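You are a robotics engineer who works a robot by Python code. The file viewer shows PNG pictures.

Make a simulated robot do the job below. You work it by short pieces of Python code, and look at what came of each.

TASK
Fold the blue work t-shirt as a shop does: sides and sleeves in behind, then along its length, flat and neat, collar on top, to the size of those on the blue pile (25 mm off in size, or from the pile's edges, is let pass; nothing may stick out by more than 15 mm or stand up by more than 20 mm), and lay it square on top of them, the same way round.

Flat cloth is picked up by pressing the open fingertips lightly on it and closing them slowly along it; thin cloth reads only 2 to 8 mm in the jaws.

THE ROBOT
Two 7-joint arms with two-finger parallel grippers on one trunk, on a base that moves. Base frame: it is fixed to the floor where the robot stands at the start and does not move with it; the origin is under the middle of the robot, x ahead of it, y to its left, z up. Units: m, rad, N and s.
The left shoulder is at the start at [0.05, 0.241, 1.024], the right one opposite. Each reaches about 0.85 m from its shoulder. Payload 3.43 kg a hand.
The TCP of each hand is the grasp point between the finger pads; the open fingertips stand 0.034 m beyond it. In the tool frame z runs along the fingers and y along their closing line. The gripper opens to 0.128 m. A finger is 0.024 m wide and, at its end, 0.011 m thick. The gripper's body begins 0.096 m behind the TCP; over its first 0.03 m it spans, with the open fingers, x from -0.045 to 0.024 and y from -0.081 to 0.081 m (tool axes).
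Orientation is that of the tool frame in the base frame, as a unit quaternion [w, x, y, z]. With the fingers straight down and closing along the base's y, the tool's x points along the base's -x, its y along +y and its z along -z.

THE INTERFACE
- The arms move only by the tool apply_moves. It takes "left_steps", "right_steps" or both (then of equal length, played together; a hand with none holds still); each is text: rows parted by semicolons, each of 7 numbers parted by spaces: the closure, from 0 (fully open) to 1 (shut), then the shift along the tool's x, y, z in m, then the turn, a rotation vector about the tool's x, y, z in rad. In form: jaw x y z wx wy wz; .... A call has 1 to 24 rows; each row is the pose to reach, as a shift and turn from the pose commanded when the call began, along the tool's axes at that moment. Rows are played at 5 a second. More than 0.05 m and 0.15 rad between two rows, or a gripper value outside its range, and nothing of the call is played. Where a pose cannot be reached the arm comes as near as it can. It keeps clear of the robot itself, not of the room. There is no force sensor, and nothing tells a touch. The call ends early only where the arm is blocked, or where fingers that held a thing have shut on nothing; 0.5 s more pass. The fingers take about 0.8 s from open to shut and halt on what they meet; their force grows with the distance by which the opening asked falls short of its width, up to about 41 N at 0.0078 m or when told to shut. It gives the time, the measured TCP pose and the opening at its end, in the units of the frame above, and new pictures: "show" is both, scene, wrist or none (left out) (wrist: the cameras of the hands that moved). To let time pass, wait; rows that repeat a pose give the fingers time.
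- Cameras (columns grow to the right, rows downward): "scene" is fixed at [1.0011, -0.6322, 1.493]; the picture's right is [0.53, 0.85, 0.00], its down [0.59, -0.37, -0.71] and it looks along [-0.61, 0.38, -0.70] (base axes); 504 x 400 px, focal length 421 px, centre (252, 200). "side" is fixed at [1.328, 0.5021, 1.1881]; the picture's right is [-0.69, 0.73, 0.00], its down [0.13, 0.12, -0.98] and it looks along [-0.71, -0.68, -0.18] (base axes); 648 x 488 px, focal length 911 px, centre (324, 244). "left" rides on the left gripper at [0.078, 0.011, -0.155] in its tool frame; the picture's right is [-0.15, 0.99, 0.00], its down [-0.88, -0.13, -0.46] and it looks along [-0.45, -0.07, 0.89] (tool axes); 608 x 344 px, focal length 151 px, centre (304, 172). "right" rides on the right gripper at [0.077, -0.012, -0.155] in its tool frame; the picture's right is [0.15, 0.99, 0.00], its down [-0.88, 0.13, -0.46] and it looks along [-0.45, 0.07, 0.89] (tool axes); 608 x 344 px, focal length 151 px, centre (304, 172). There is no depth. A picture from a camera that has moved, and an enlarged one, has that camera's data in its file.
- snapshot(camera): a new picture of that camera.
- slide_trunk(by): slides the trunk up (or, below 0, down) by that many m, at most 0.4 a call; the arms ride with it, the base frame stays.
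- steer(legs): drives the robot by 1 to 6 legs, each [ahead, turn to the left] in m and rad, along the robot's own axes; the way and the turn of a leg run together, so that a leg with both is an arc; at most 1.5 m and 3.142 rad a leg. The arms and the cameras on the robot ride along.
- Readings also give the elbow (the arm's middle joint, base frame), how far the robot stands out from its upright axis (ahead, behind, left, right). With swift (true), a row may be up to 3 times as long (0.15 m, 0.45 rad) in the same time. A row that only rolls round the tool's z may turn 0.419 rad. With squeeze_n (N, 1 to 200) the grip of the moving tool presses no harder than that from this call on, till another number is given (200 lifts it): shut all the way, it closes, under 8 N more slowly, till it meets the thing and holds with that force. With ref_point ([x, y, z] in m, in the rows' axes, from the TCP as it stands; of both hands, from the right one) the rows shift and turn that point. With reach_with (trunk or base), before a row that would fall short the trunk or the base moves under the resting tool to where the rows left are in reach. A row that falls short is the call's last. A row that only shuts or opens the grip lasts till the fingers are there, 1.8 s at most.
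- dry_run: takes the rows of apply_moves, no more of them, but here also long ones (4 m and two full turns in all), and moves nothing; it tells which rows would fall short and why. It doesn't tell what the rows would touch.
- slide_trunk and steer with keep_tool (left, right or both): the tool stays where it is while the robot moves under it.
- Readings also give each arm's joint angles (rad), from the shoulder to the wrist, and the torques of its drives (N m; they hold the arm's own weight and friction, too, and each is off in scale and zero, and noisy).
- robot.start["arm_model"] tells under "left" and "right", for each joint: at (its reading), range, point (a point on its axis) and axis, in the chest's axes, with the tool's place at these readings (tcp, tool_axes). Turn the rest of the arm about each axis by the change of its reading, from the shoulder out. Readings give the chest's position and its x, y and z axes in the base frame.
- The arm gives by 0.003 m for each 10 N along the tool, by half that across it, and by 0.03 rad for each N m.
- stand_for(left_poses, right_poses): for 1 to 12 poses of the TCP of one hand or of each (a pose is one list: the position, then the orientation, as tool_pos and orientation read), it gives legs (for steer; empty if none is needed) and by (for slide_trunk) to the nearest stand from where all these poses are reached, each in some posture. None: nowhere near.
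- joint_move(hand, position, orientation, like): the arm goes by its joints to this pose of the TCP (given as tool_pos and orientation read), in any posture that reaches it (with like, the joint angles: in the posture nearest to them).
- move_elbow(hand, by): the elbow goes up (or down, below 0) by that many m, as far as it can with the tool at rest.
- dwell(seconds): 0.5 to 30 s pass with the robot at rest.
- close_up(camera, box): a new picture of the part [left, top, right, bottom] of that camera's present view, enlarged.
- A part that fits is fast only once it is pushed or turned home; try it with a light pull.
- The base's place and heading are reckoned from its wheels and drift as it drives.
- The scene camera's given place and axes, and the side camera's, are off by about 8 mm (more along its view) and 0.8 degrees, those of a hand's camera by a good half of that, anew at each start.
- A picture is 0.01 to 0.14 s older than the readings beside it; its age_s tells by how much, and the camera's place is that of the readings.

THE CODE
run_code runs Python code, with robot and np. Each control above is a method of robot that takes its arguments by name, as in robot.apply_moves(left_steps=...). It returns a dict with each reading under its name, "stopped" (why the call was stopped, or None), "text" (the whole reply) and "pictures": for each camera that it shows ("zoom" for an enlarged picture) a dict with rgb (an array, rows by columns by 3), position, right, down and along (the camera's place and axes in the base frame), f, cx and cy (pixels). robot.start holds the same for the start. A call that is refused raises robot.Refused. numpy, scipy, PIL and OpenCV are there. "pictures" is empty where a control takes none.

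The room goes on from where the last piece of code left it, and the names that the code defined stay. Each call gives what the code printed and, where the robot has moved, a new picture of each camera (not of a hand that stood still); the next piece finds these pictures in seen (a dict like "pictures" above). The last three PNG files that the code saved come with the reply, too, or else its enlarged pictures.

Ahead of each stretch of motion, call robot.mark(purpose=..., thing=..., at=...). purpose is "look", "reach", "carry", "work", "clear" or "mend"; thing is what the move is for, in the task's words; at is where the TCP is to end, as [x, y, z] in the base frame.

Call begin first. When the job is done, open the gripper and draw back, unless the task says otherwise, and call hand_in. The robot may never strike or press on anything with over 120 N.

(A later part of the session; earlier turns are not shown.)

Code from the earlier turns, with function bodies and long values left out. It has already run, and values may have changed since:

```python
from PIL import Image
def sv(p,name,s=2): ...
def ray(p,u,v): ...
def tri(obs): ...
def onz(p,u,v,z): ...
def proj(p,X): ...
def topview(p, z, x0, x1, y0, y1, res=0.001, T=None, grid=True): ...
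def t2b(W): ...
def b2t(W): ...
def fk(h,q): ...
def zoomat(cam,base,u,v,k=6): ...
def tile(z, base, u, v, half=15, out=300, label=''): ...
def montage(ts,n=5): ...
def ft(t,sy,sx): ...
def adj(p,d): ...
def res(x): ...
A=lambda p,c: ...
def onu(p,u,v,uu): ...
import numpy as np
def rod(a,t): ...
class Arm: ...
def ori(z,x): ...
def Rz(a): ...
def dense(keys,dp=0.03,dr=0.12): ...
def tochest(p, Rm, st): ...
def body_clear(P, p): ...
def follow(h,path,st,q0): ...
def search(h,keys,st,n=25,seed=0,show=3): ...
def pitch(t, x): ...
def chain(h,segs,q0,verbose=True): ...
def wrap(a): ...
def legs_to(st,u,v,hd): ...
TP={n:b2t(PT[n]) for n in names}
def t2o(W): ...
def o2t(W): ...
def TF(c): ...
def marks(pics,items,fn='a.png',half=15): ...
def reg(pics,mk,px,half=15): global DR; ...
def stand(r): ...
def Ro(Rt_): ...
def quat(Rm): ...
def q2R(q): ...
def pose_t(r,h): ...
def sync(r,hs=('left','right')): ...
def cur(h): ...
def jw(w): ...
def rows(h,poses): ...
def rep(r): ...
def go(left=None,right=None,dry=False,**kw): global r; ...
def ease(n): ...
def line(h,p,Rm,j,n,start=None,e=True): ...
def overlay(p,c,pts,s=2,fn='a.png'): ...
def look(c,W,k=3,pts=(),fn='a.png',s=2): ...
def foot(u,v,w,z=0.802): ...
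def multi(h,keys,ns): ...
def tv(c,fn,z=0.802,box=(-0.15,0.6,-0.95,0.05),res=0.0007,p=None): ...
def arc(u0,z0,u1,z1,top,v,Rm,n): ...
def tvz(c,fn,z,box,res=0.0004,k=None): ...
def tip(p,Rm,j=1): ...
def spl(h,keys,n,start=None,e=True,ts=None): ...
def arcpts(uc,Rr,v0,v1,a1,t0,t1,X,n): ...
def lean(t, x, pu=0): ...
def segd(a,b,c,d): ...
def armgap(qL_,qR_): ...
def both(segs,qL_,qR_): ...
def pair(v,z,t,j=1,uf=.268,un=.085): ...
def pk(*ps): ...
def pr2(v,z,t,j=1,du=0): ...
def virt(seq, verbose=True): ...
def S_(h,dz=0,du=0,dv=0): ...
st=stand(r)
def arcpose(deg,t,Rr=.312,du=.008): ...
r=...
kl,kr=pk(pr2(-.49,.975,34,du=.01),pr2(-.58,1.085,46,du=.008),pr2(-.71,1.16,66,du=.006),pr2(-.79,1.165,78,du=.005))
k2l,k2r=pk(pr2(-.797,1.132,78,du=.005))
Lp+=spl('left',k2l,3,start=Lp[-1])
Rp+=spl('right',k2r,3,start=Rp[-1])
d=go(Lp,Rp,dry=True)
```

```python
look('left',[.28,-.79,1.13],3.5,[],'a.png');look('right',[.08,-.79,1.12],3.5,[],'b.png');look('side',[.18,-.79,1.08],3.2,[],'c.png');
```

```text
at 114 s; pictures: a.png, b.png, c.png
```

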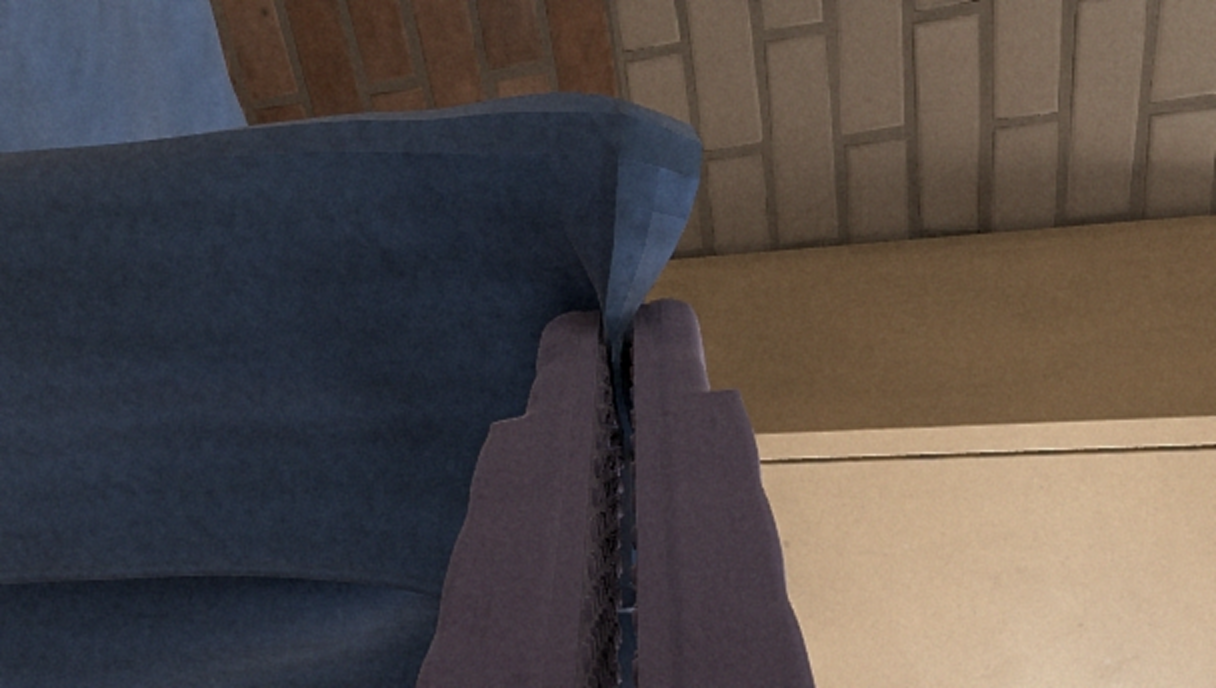

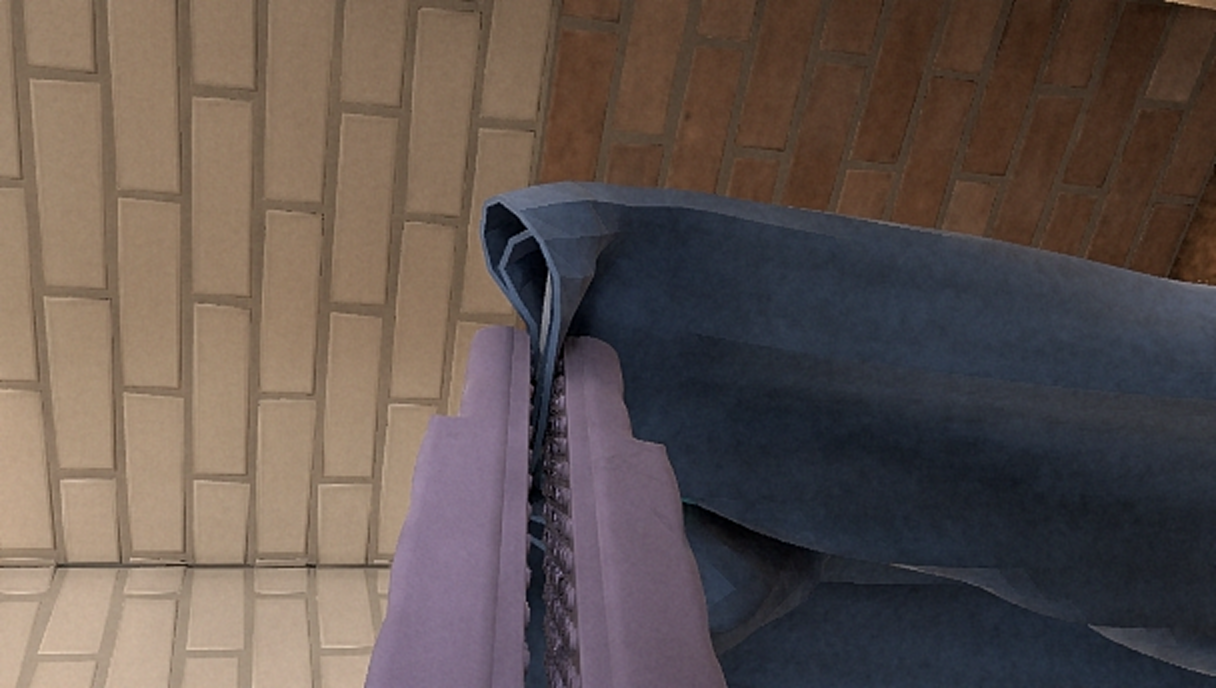

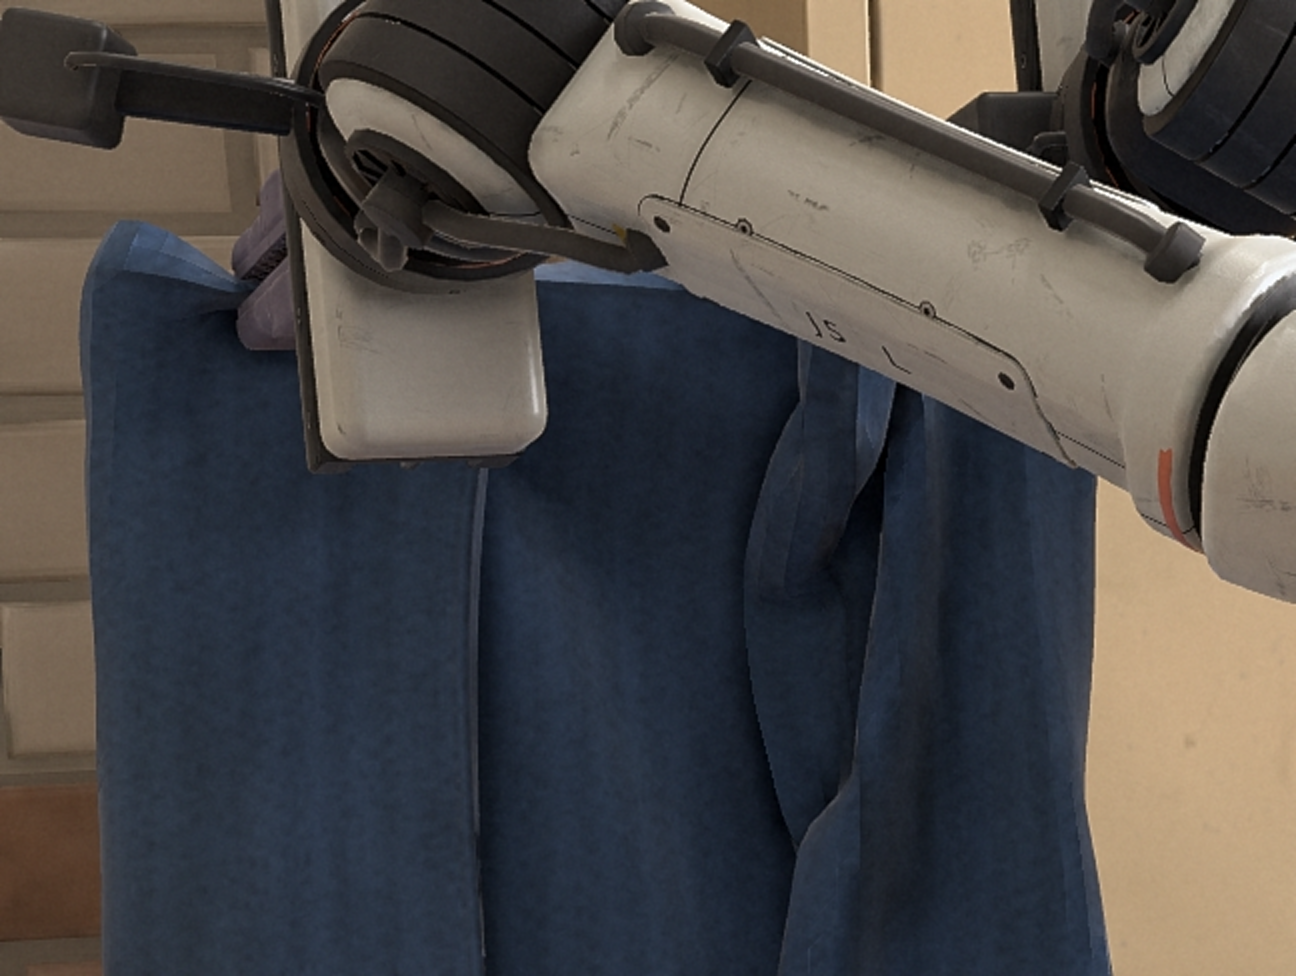

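```python
robot.mark(purpose='work',thing='fold the t-shirt along its length',at=[float(x) for x in t2o([.276,-.48,.99])])
def pr3(v,z,t,j=1,du=0,sk=.004):
    return pr2(v,z,t,j,du)[0],pr2(v-sk,z-sk*.7*min(1,(z-.83)/.2),t,j,du-.002)[1]
kl,kr=pk(pr3(-.715,1.124,70,du=.005,sk=.002),pr3(-.65,1.102,64,du=.006),pr3(-.568,1.043,54,du=.008),pr3(-.508,.963,43,du=.01))
Lp=spl('left',kl,15);Rp=spl('right',kr,15);d=go(Lp,Rp,dry=True)
if 'every row' in d['text']:
    go(Lp,Rp)
    look('side',[.18,-.58,.9],1.9,[],'a.png');look('right',[.06,-.6,.86],2.5,[],'c.png');tvz('scene','b.png',0.815,(-0.02,0.40,-0.84,-0.36),0.0005)
```

```text
right hand would fall short: row 11, 12, 13, 14, 15 (row 11: the arm would meet the robot's body; short by 0.019 m and 0.035 rad; no clear posture reaches the last pose from here; it does with the tool turned by [0.244, -0.384, 0.244] rad about the base axes; with reach_with the robot looks for a place from which the rows are in reach)
at 114 s; pictures: scene, side
```

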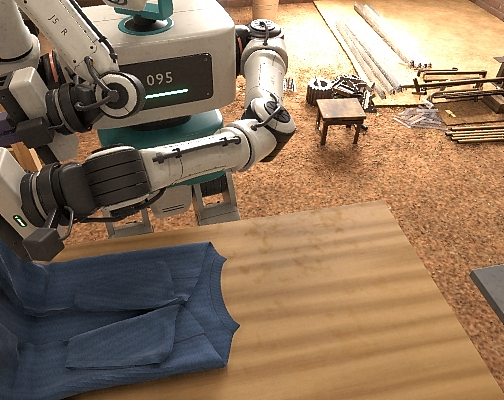

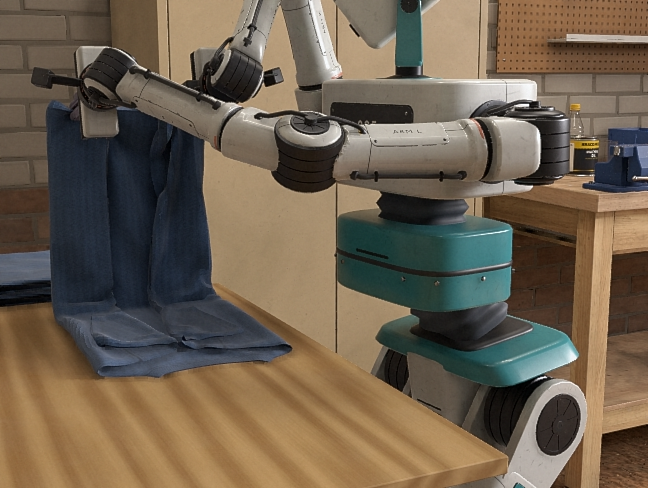

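```python
for a,b,c in [(58,48,39),(54,44,36),(50,40,33)]:
    kl,kr=pk(pr3(-.715,1.124,67,du=.005,sk=.002),pr3(-.65,1.102,a,du=.006),pr3(-.568,1.043,b,du=.008),pr3(-.508,.963,c,du=.01))
    Lp=spl('left',kl,15);Rp=spl('right',kr,15);d=go(Lp,Rp,dry=True)
    if 'every row' in d['text']:
        go(Lp,Rp)
        look('side',[.18,-.58,.9],1.9,[],'a.png');look('right',[.06,-.6,.86],2.5,[],'c.png');tvz('scene','b.png',0.815,(-0.02,0.40,-0.84,-0.36),0.0005);break
```

```text
every row is in reach
stopped: None t 117.8 stand [-0.239 -0.502  0.145  1.098]
  left [ 0.2759 -0.4867  0.9891] off [-0.0506 -0.0619 -0.323 ] ang 0.003 w 0.0043 q [ 1.6   0.31 -1.37  1.28  2.   -1.28 -2.34] tq [16.89, -0.41, 5.24, -1.38, 0.37, 0.35, 0.04]
  right [ 0.0948 -0.4902  0.9875] off [-0.1826  0.3945 -0.061 ] ang 0.003 w 0.0046 q [ 2.28 -0.21 -2.03  1.52  2.35 -1.81  1.51] tq [11.58, 4.84, 3.56, -2.93, -0.04, -0.73, 0.0]
at 118 s; pictures: scene, right, left, side, a.png, c.png, b.png
```

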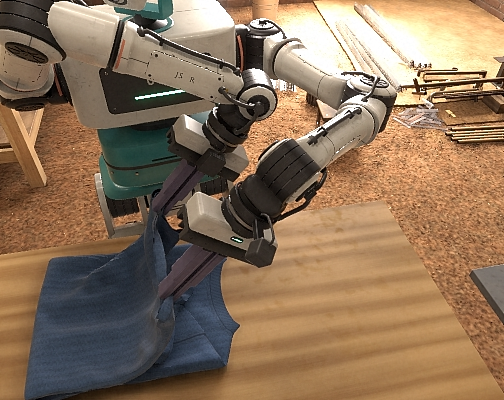

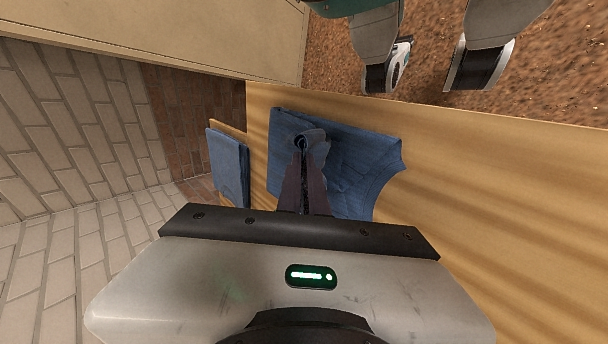

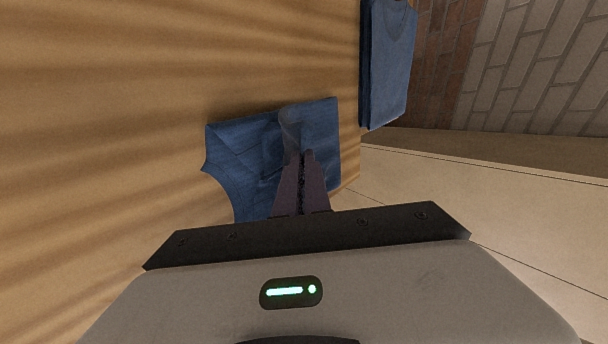

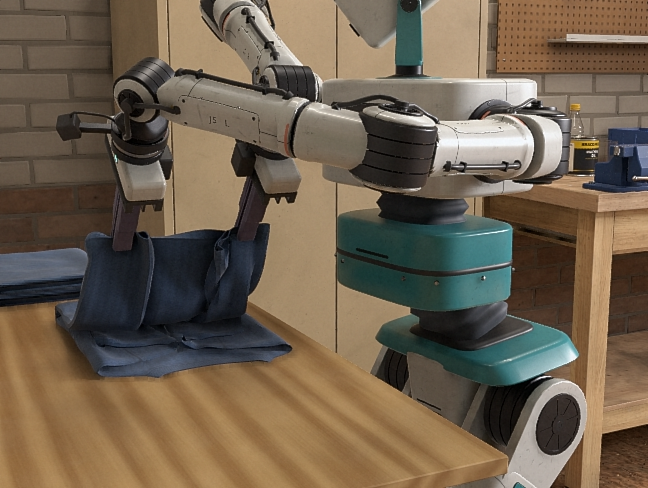

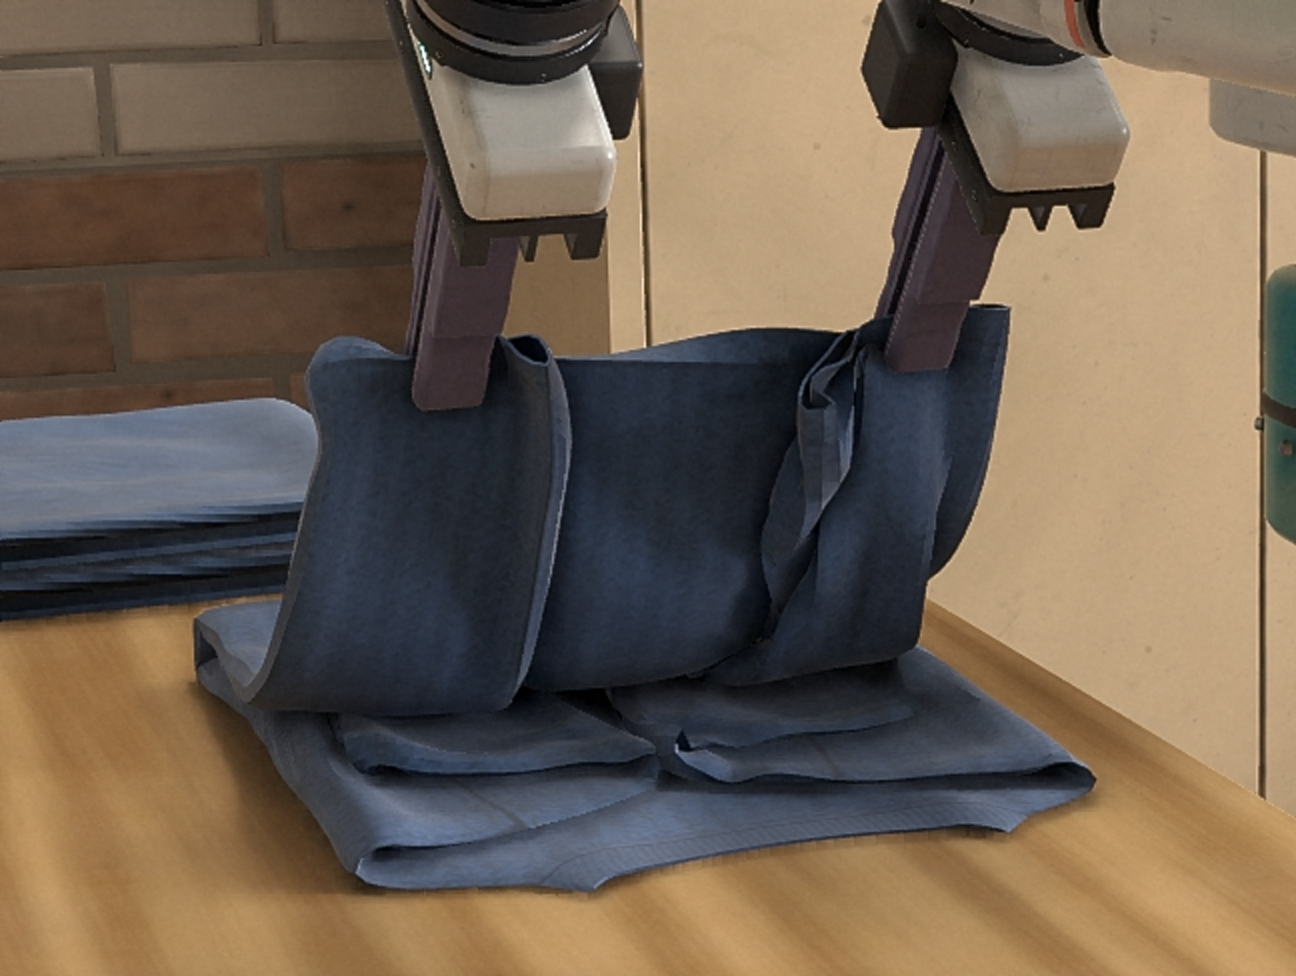

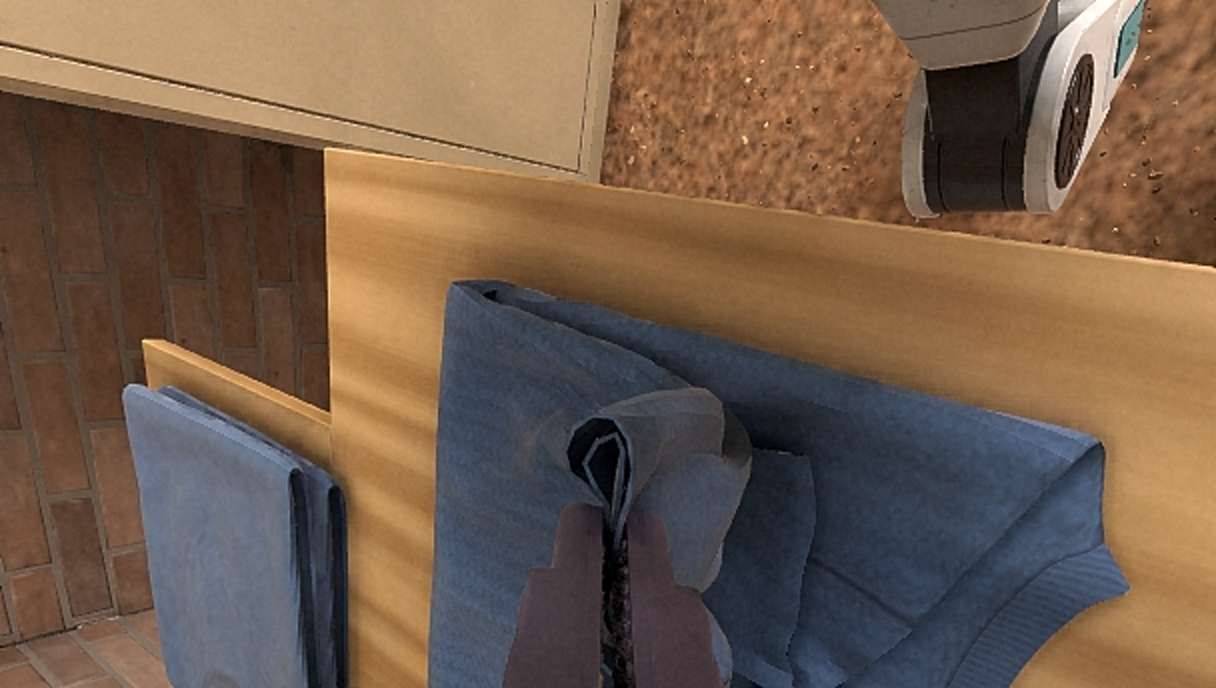

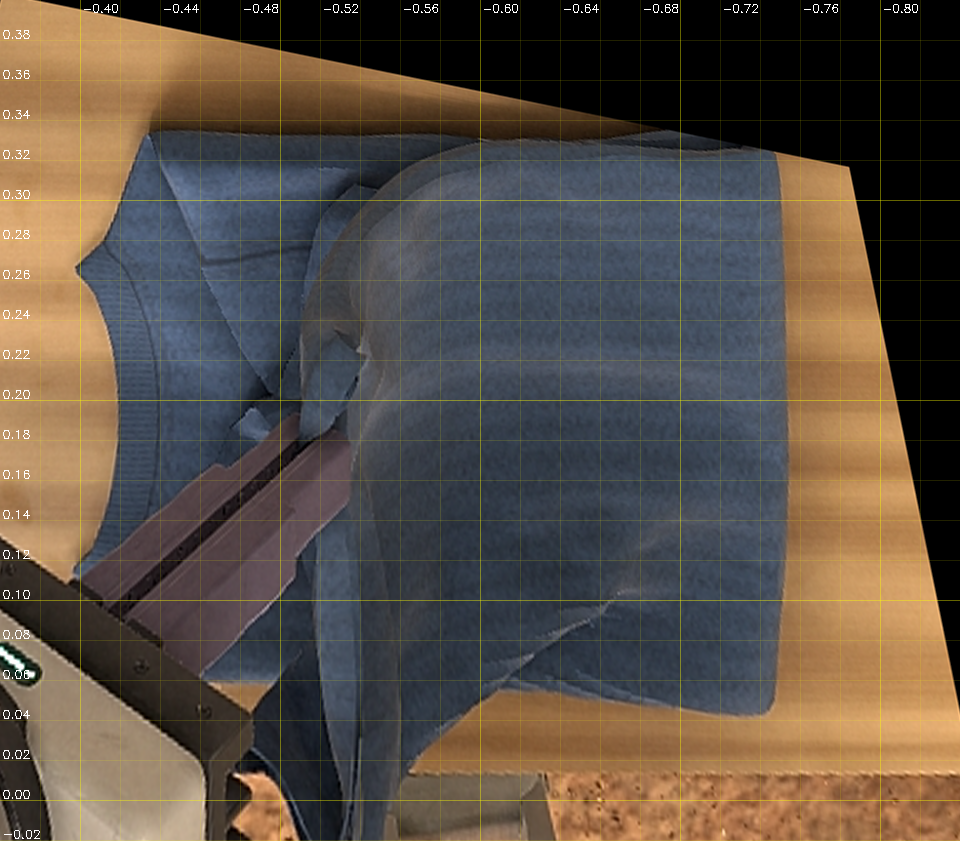

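```python
robot.mark(purpose='work',thing='fold the t-shirt along its length',at=[float(x) for x in t2o([.276,-.41,.863])])
kl,kr=pk(pr3(-.475,.90,35,du=.016,sk=.002),pr3(-.448,.853,32,du=.015,sk=0),pr3(-.428,.834,31,du=.010,sk=0))
Lp=spl('left',kl,11);Rp=spl('right',kr,11);d=go(Lp,Rp,dry=True)
if 'every row' in d['text']:
    go(Lp,Rp)
    look('side',[.18,-.55,.84],2.2,[],'a.png');look('right',[.08,-.55,.82],2,[],'c.png');tvz('scene','b.png',0.815,(-0.02,0.40,-0.84,-0.32),0.0005)
```

```text
right hand would fall short: row 10 (row 10: the arm would meet the robot's body; short by 0.012 m and 0.0 rad; another posture of the arm reaches the last pose; with reach_with the robot looks for a place from which the rows are in reach)
at 118 s; pictures: scene, side
```

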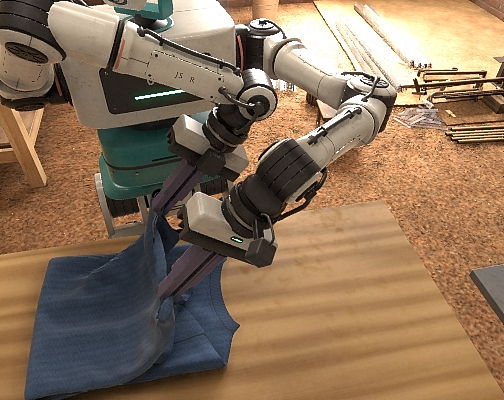

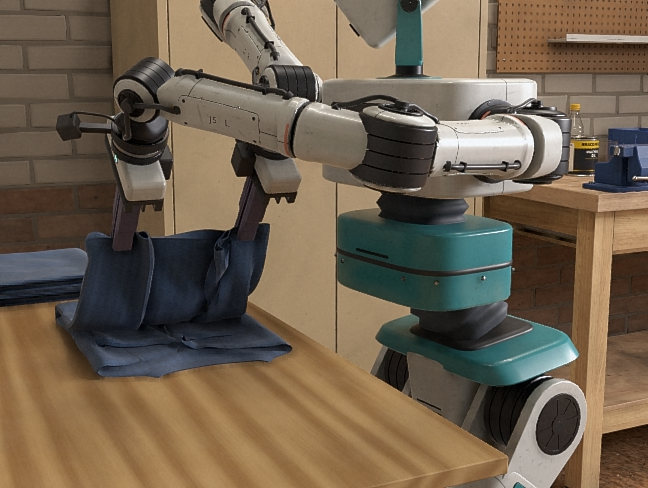

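```python
for e in (3,5,8):
    kl,kr=pk(pr3(-.475,.90,35-e*.7,du=.016,sk=.002),pr3(-.448,.853,32-e,du=.015,sk=0),pr3(-.428,.834,30-e,du=.011,sk=0))
    Lp=spl('left',kl,11);Rp=spl('right',kr,11);d=go(Lp,Rp,dry=True)
    if 'every row' in d['text']:
        go(Lp,Rp);E_=e
        look('side',[.18,-.55,.84],2.2,[],'a.png');look('right',[.08,-.55,.82],2,[],'c.png');tvz('scene','b.png',0.815,(-0.02,0.40,-0.84,-0.32),0.0005);break
```

```text
every row is in reach
stopped: None t 121.0 stand [-0.239 -0.502  0.145  1.096]
  left [ 0.2766 -0.4125  0.8638] off [-0.3768  0.1006 -0.4942] ang 0.002 w 0.0043 q [ 1.48  0.41 -1.5   1.34  1.83 -1.26 -2.42] tq [16.7, -0.88, 5.35, -1.49, 0.2, 0.1, 0.03]
  right [ 0.0956 -0.4124  0.8648] off [-0.3885  0.1397  0.5058] ang 0.006 w 0.0046 q [ 1.89 -0.29 -1.96  1.38  2.03 -1.66  1.67] tq [12.68, 2.59, 4.92, -1.42, 0.04, -0.42, 0.02]
at 121 s; pictures: scene, right, left, side, a.png, c.png, b.png
```

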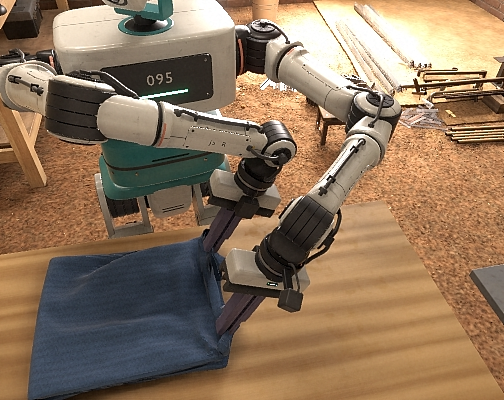

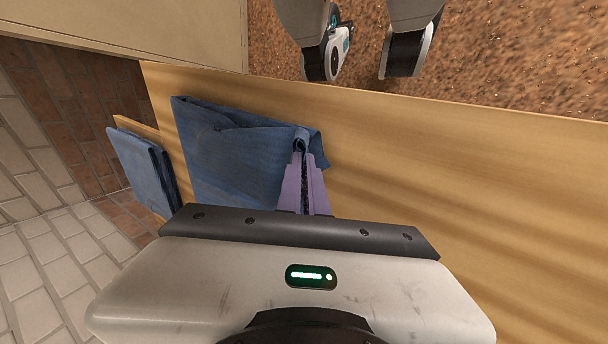

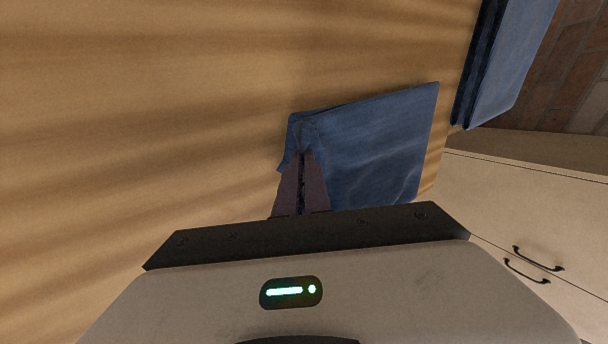

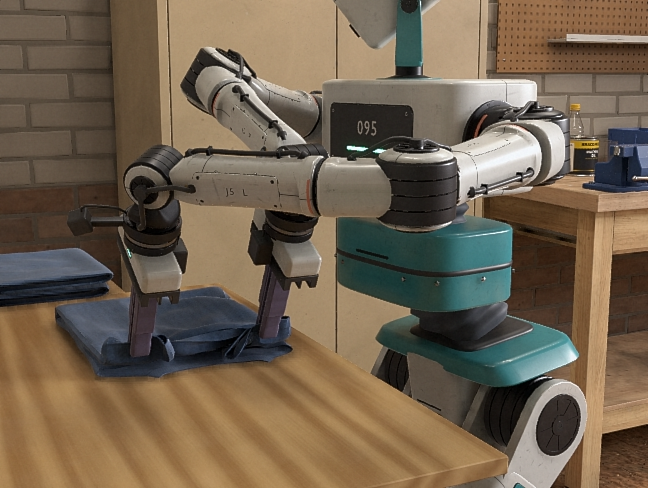

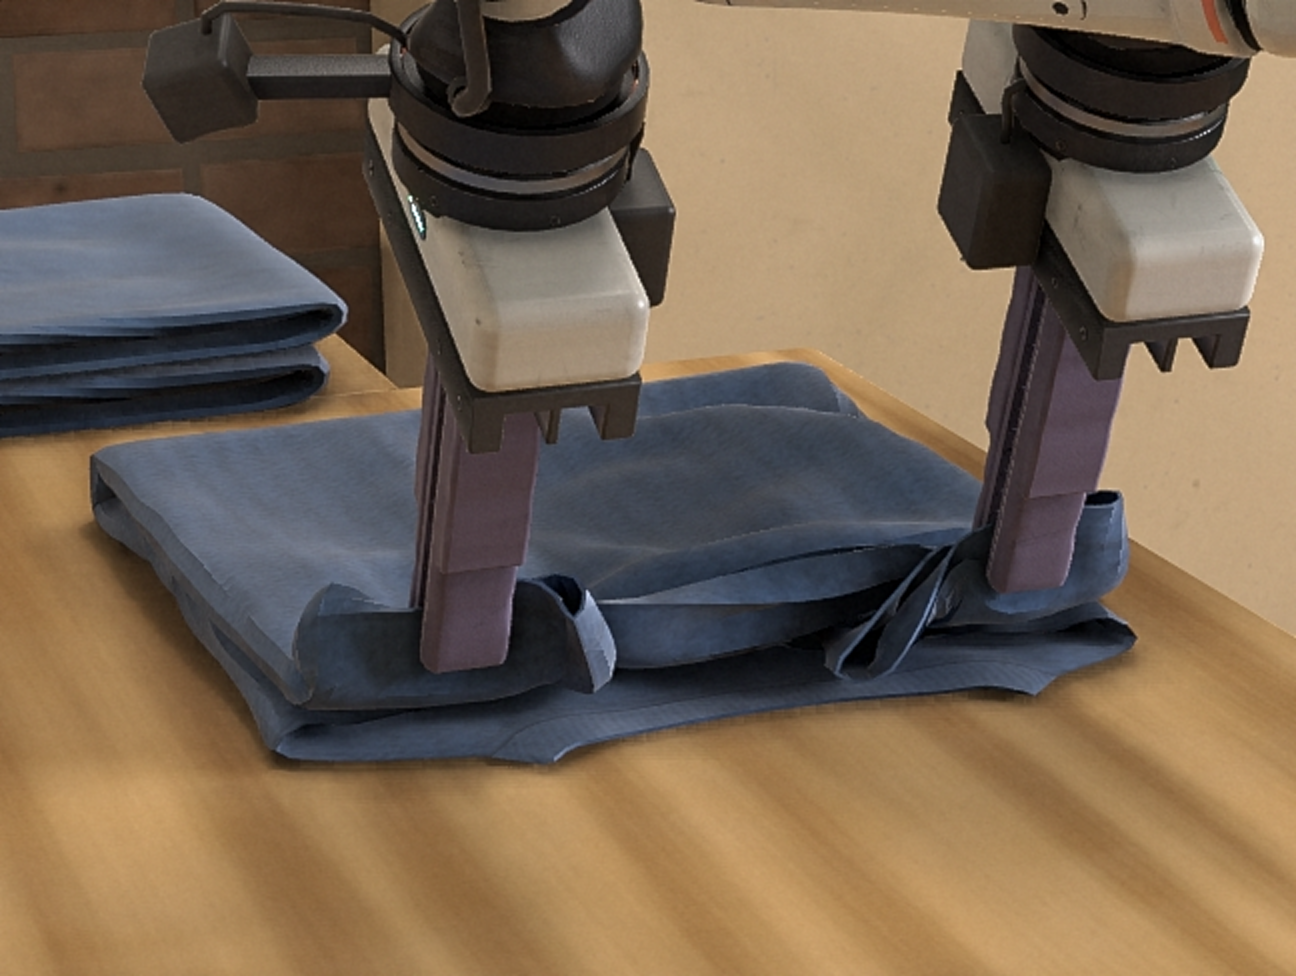

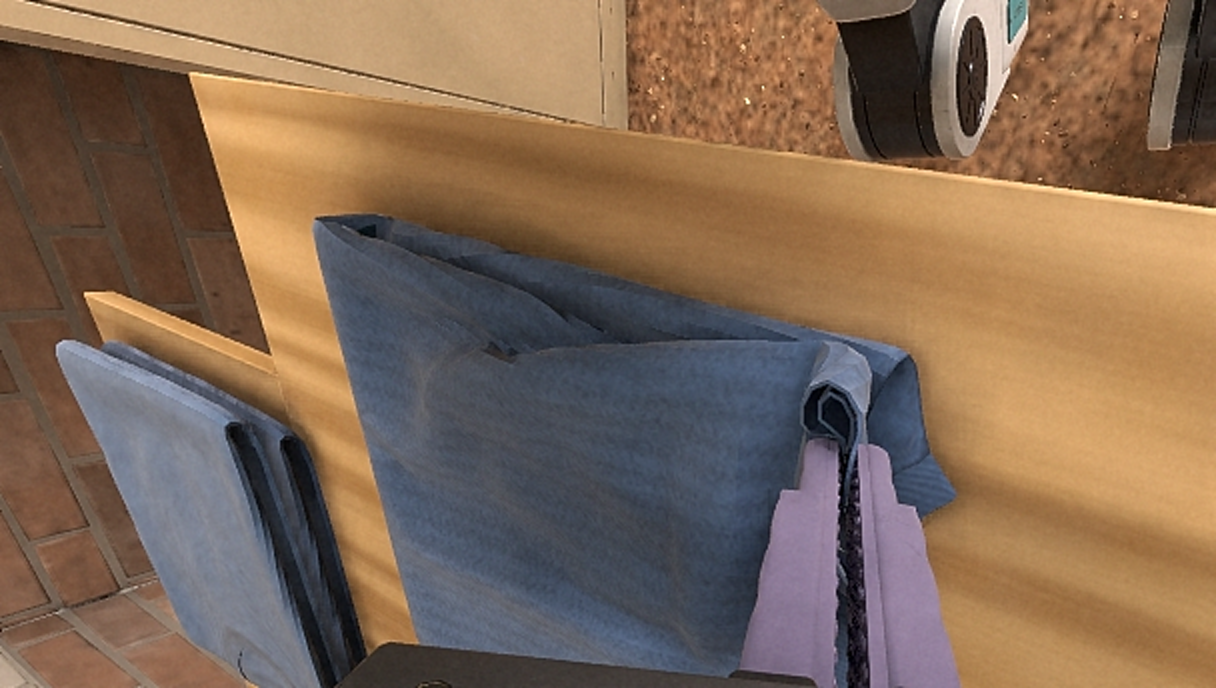

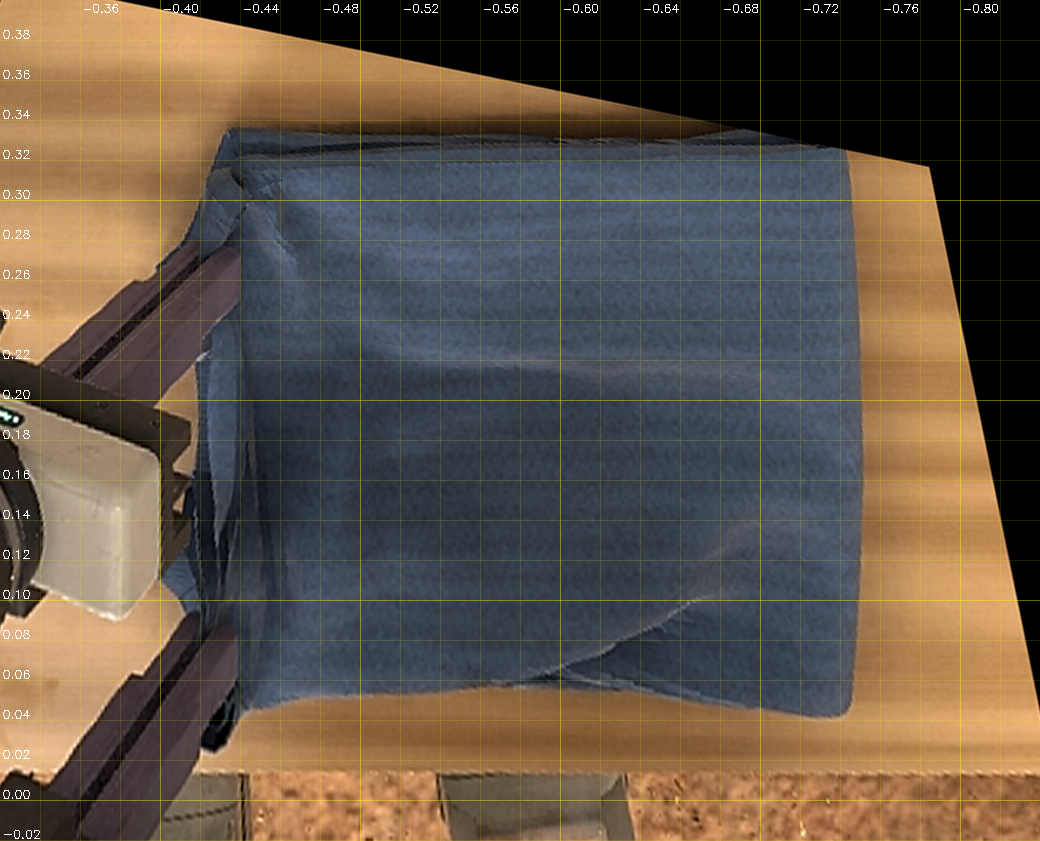

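```python
robot.mark(purpose='clear',thing='hem of the t-shirt',at=[float(x) for x in t2o([.277,-.36,.93])])
kl,kr=pk(pr3(-.426,.835,26,jw(.028),du=.011,sk=0),pr3(-.424,.834,25,jw(.03),du=.011,sk=0),pr3(-.40,.828,15,jw(.03),du=.011,sk=0),pr3(-.375,.821,6,jw(.03),du=.011,sk=0),pr3(-.355,.822,2,jw(.03),du=.011,sk=0),pr3(-.355,.90,0,jw(.046),du=.011,sk=0))
ts=[0,.14,.28,.45,.6,.72,1]
Lp=spl('left',kl,15,ts=ts,e=False);Rp=spl('right',kr,15,ts=ts,e=False);d=go(Lp,Rp,dry=True)
if 'every row' in d['text']:
    go(Lp,Rp)
    look('side',[.18,-.55,.83],2.4,[],'a.png');look('right',[.12,-.55,.82],2,[],'c.png');tvz('scene','b.png',0.815,(-0.02,0.40,-0.84,-0.32),0.0005)
```

```text
every row is in reach
stopped: None t 124.4 stand [-0.239 -0.502  0.145  1.097]
  left [ 0.2767 -0.3552  0.9348] off [-0.2546 -0.1921  0.8   ] ang 0.003 w 0.0462 q [ 1.77  0.28 -1.64  1.26  1.75 -1.61 -2.31] tq [15.87, -0.65, 4.45, -2.67, -0.04, -0.07, -0.02]
  right [ 0.0958 -0.3544  0.9344] off [-0.2379  0.608   0.4   ] ang 0.004 w 0.0456 q [ 1.97 -0.07 -1.73  1.57  1.98 -1.4   1.71] tq [12.16, 2.95, 5.49, -1.91, -0.06, 0.02, 0.03]
at 124 s; pictures: scene, right, left, side, a.png, c.png, b.png
```

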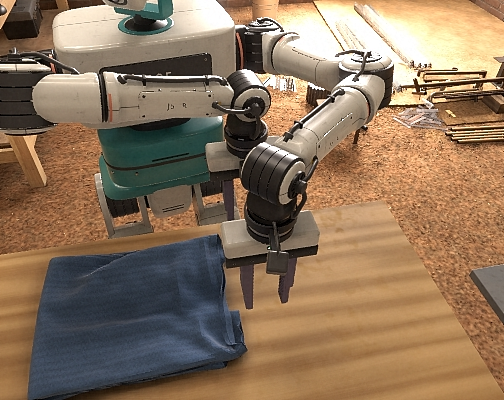

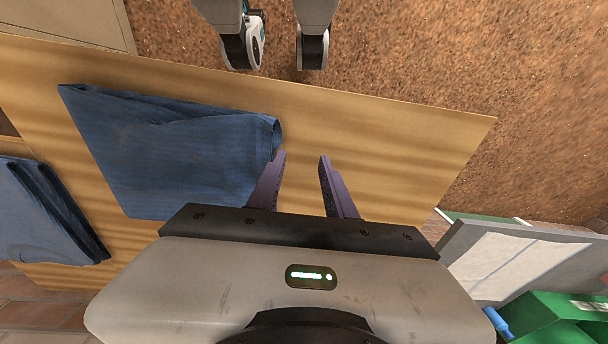

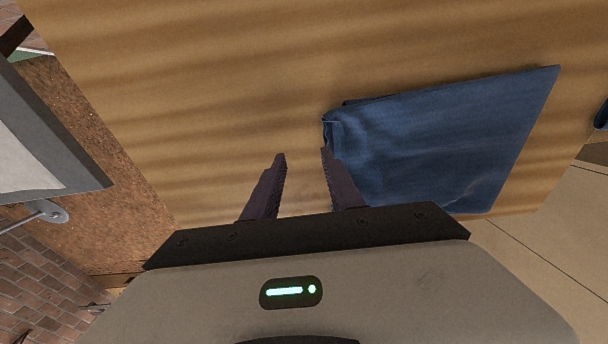

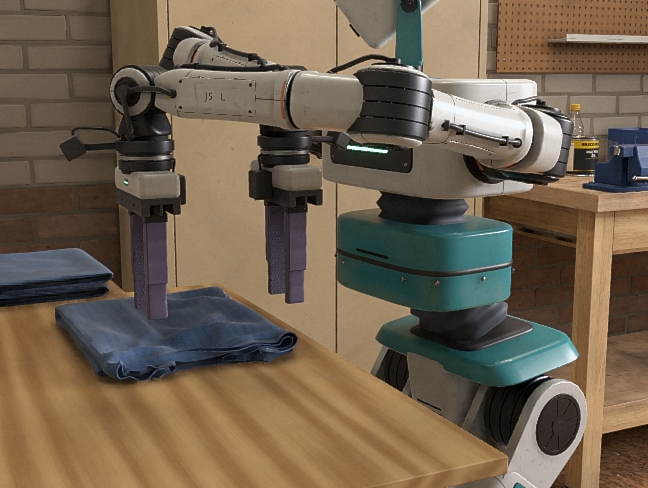

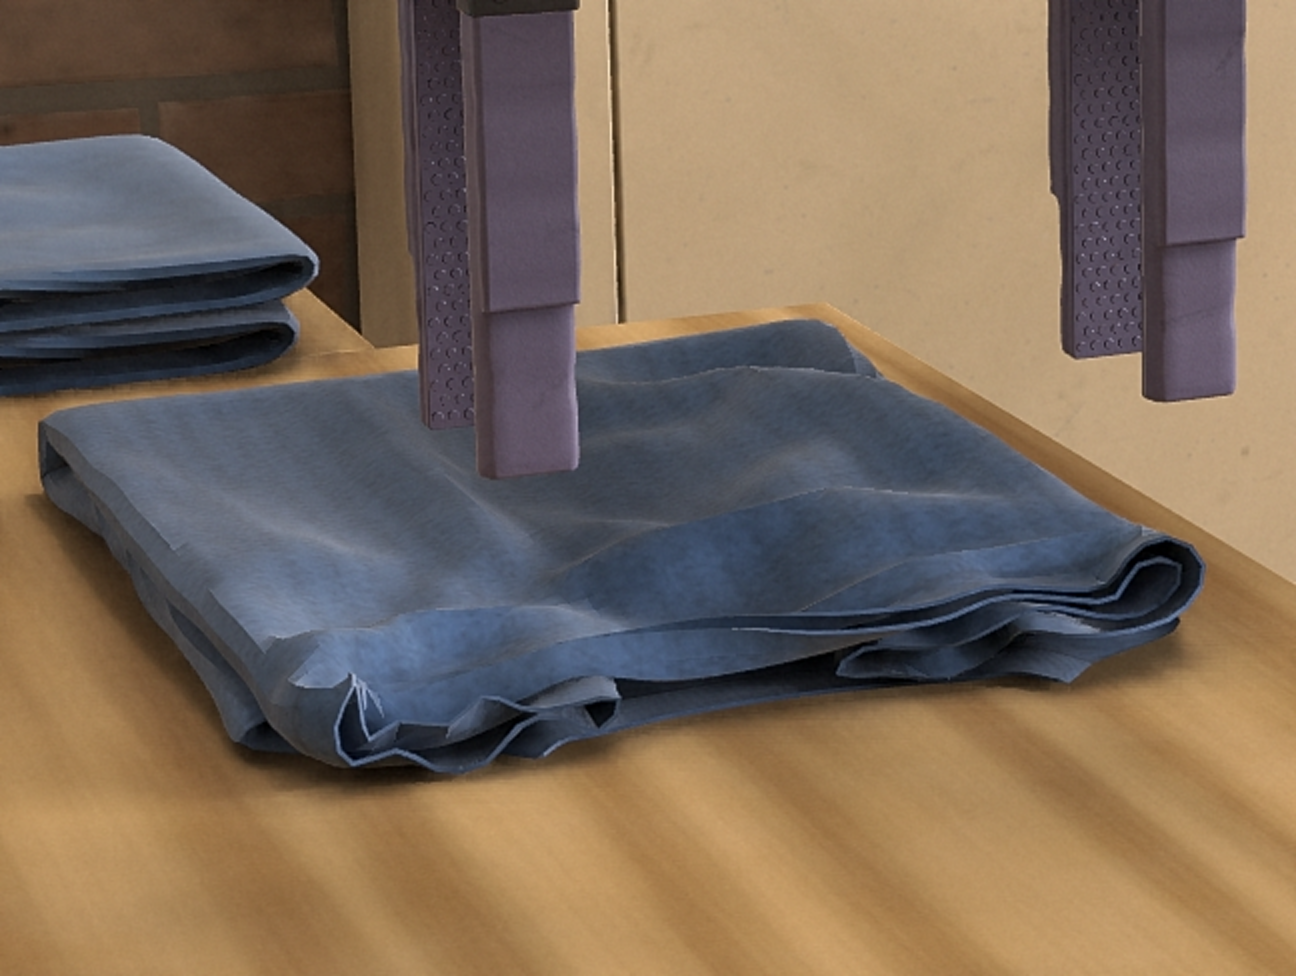

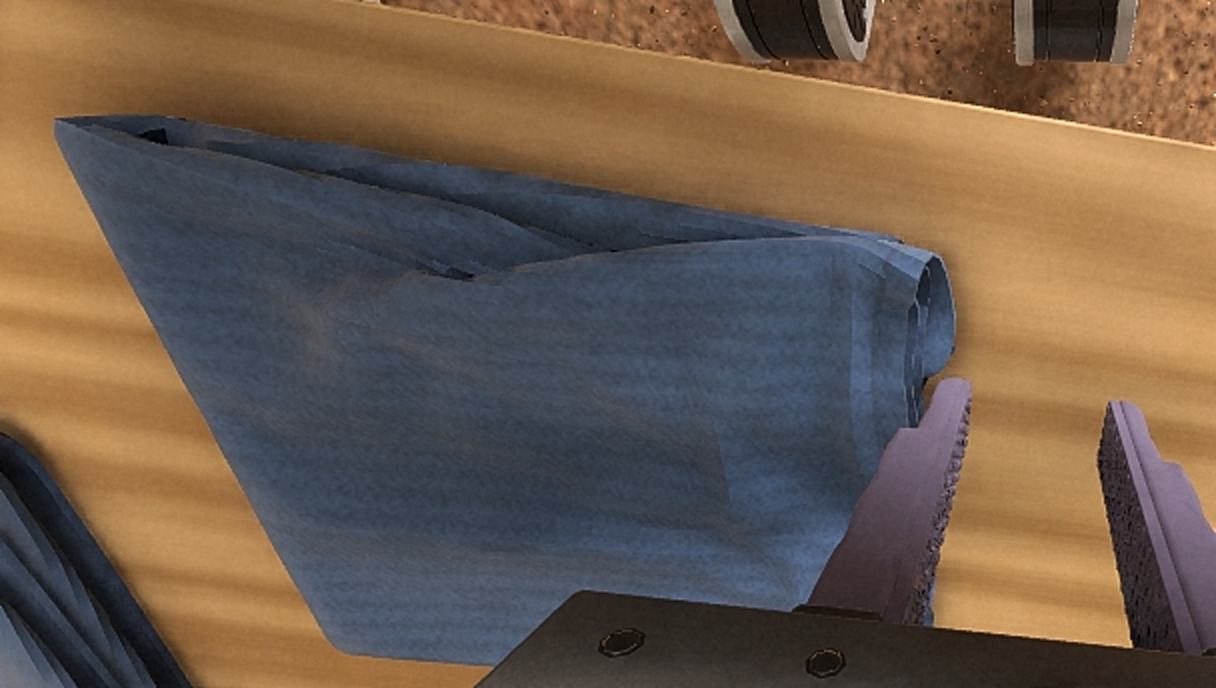

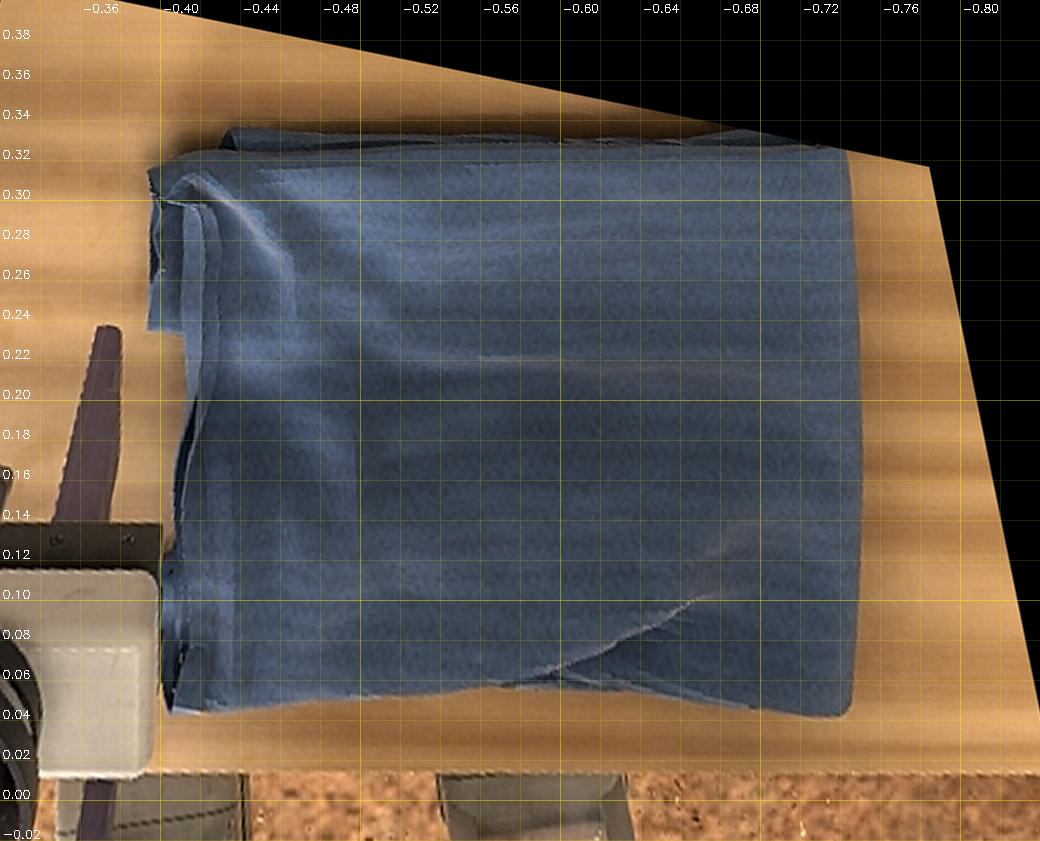

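```python
print(TP)
print(st, stand(r))
```

```text
{'TL': array([0.    , 0.    , 0.7986]), 'TR': array([-0.    , -0.8985,  0.7985]), 'hemF': array([ 0.5892, -0.7905,  0.802 ]), 'hemN': array([ 0.0641, -0.7912,  0.8022]), 'leafFR': array([ 0.7762, -1.2081,  0.7985]), 'leafNR': array([ 0.1802, -1.2102,  0.7985]), 'neckF': array([ 0.4066, -0.068 ,  0.802 ]), 'neckN': array([ 0.2526, -0.0674,  0.8017]), 'notch': array([ 0.1799, -0.8986,  0.7986]), 'pit': array([ 0.062 , -0.3631,  0.8014]), 'sho': array([ 0.1035, -0.128 ,  0.8013]), 'slvlo': array([ 0.015 , -0.3814,  0.8034])}
(-0.23903271296654544, -0.50176885431932, -0.18794377261584927, 1.0243) (-0.2390919353840823, -0.50191258770233, 0.14544543178497715, 1.097)
at 124 s; pictures: none, as the robot has not moved
```

```python
z=tvz('scene','a.png',0.815,(-0.02,0.40,-0.84,-0.33),res=0.0005)
pp={c:robot.snapshot(camera=c)['pictures'][c] for c in ['scene','side','left','right']}
Image.fromarray(np.hstack([pp['scene']['rgb'],pp['side']['rgb'][:400]])).save('b.png')
Image.fromarray(np.vstack([pp['left']['rgb'],pp['right']['rgb']])).resize((1216,1376)).save('c.png')
```

```text
at 124 s; pictures: a.png, b.png, c.png
```

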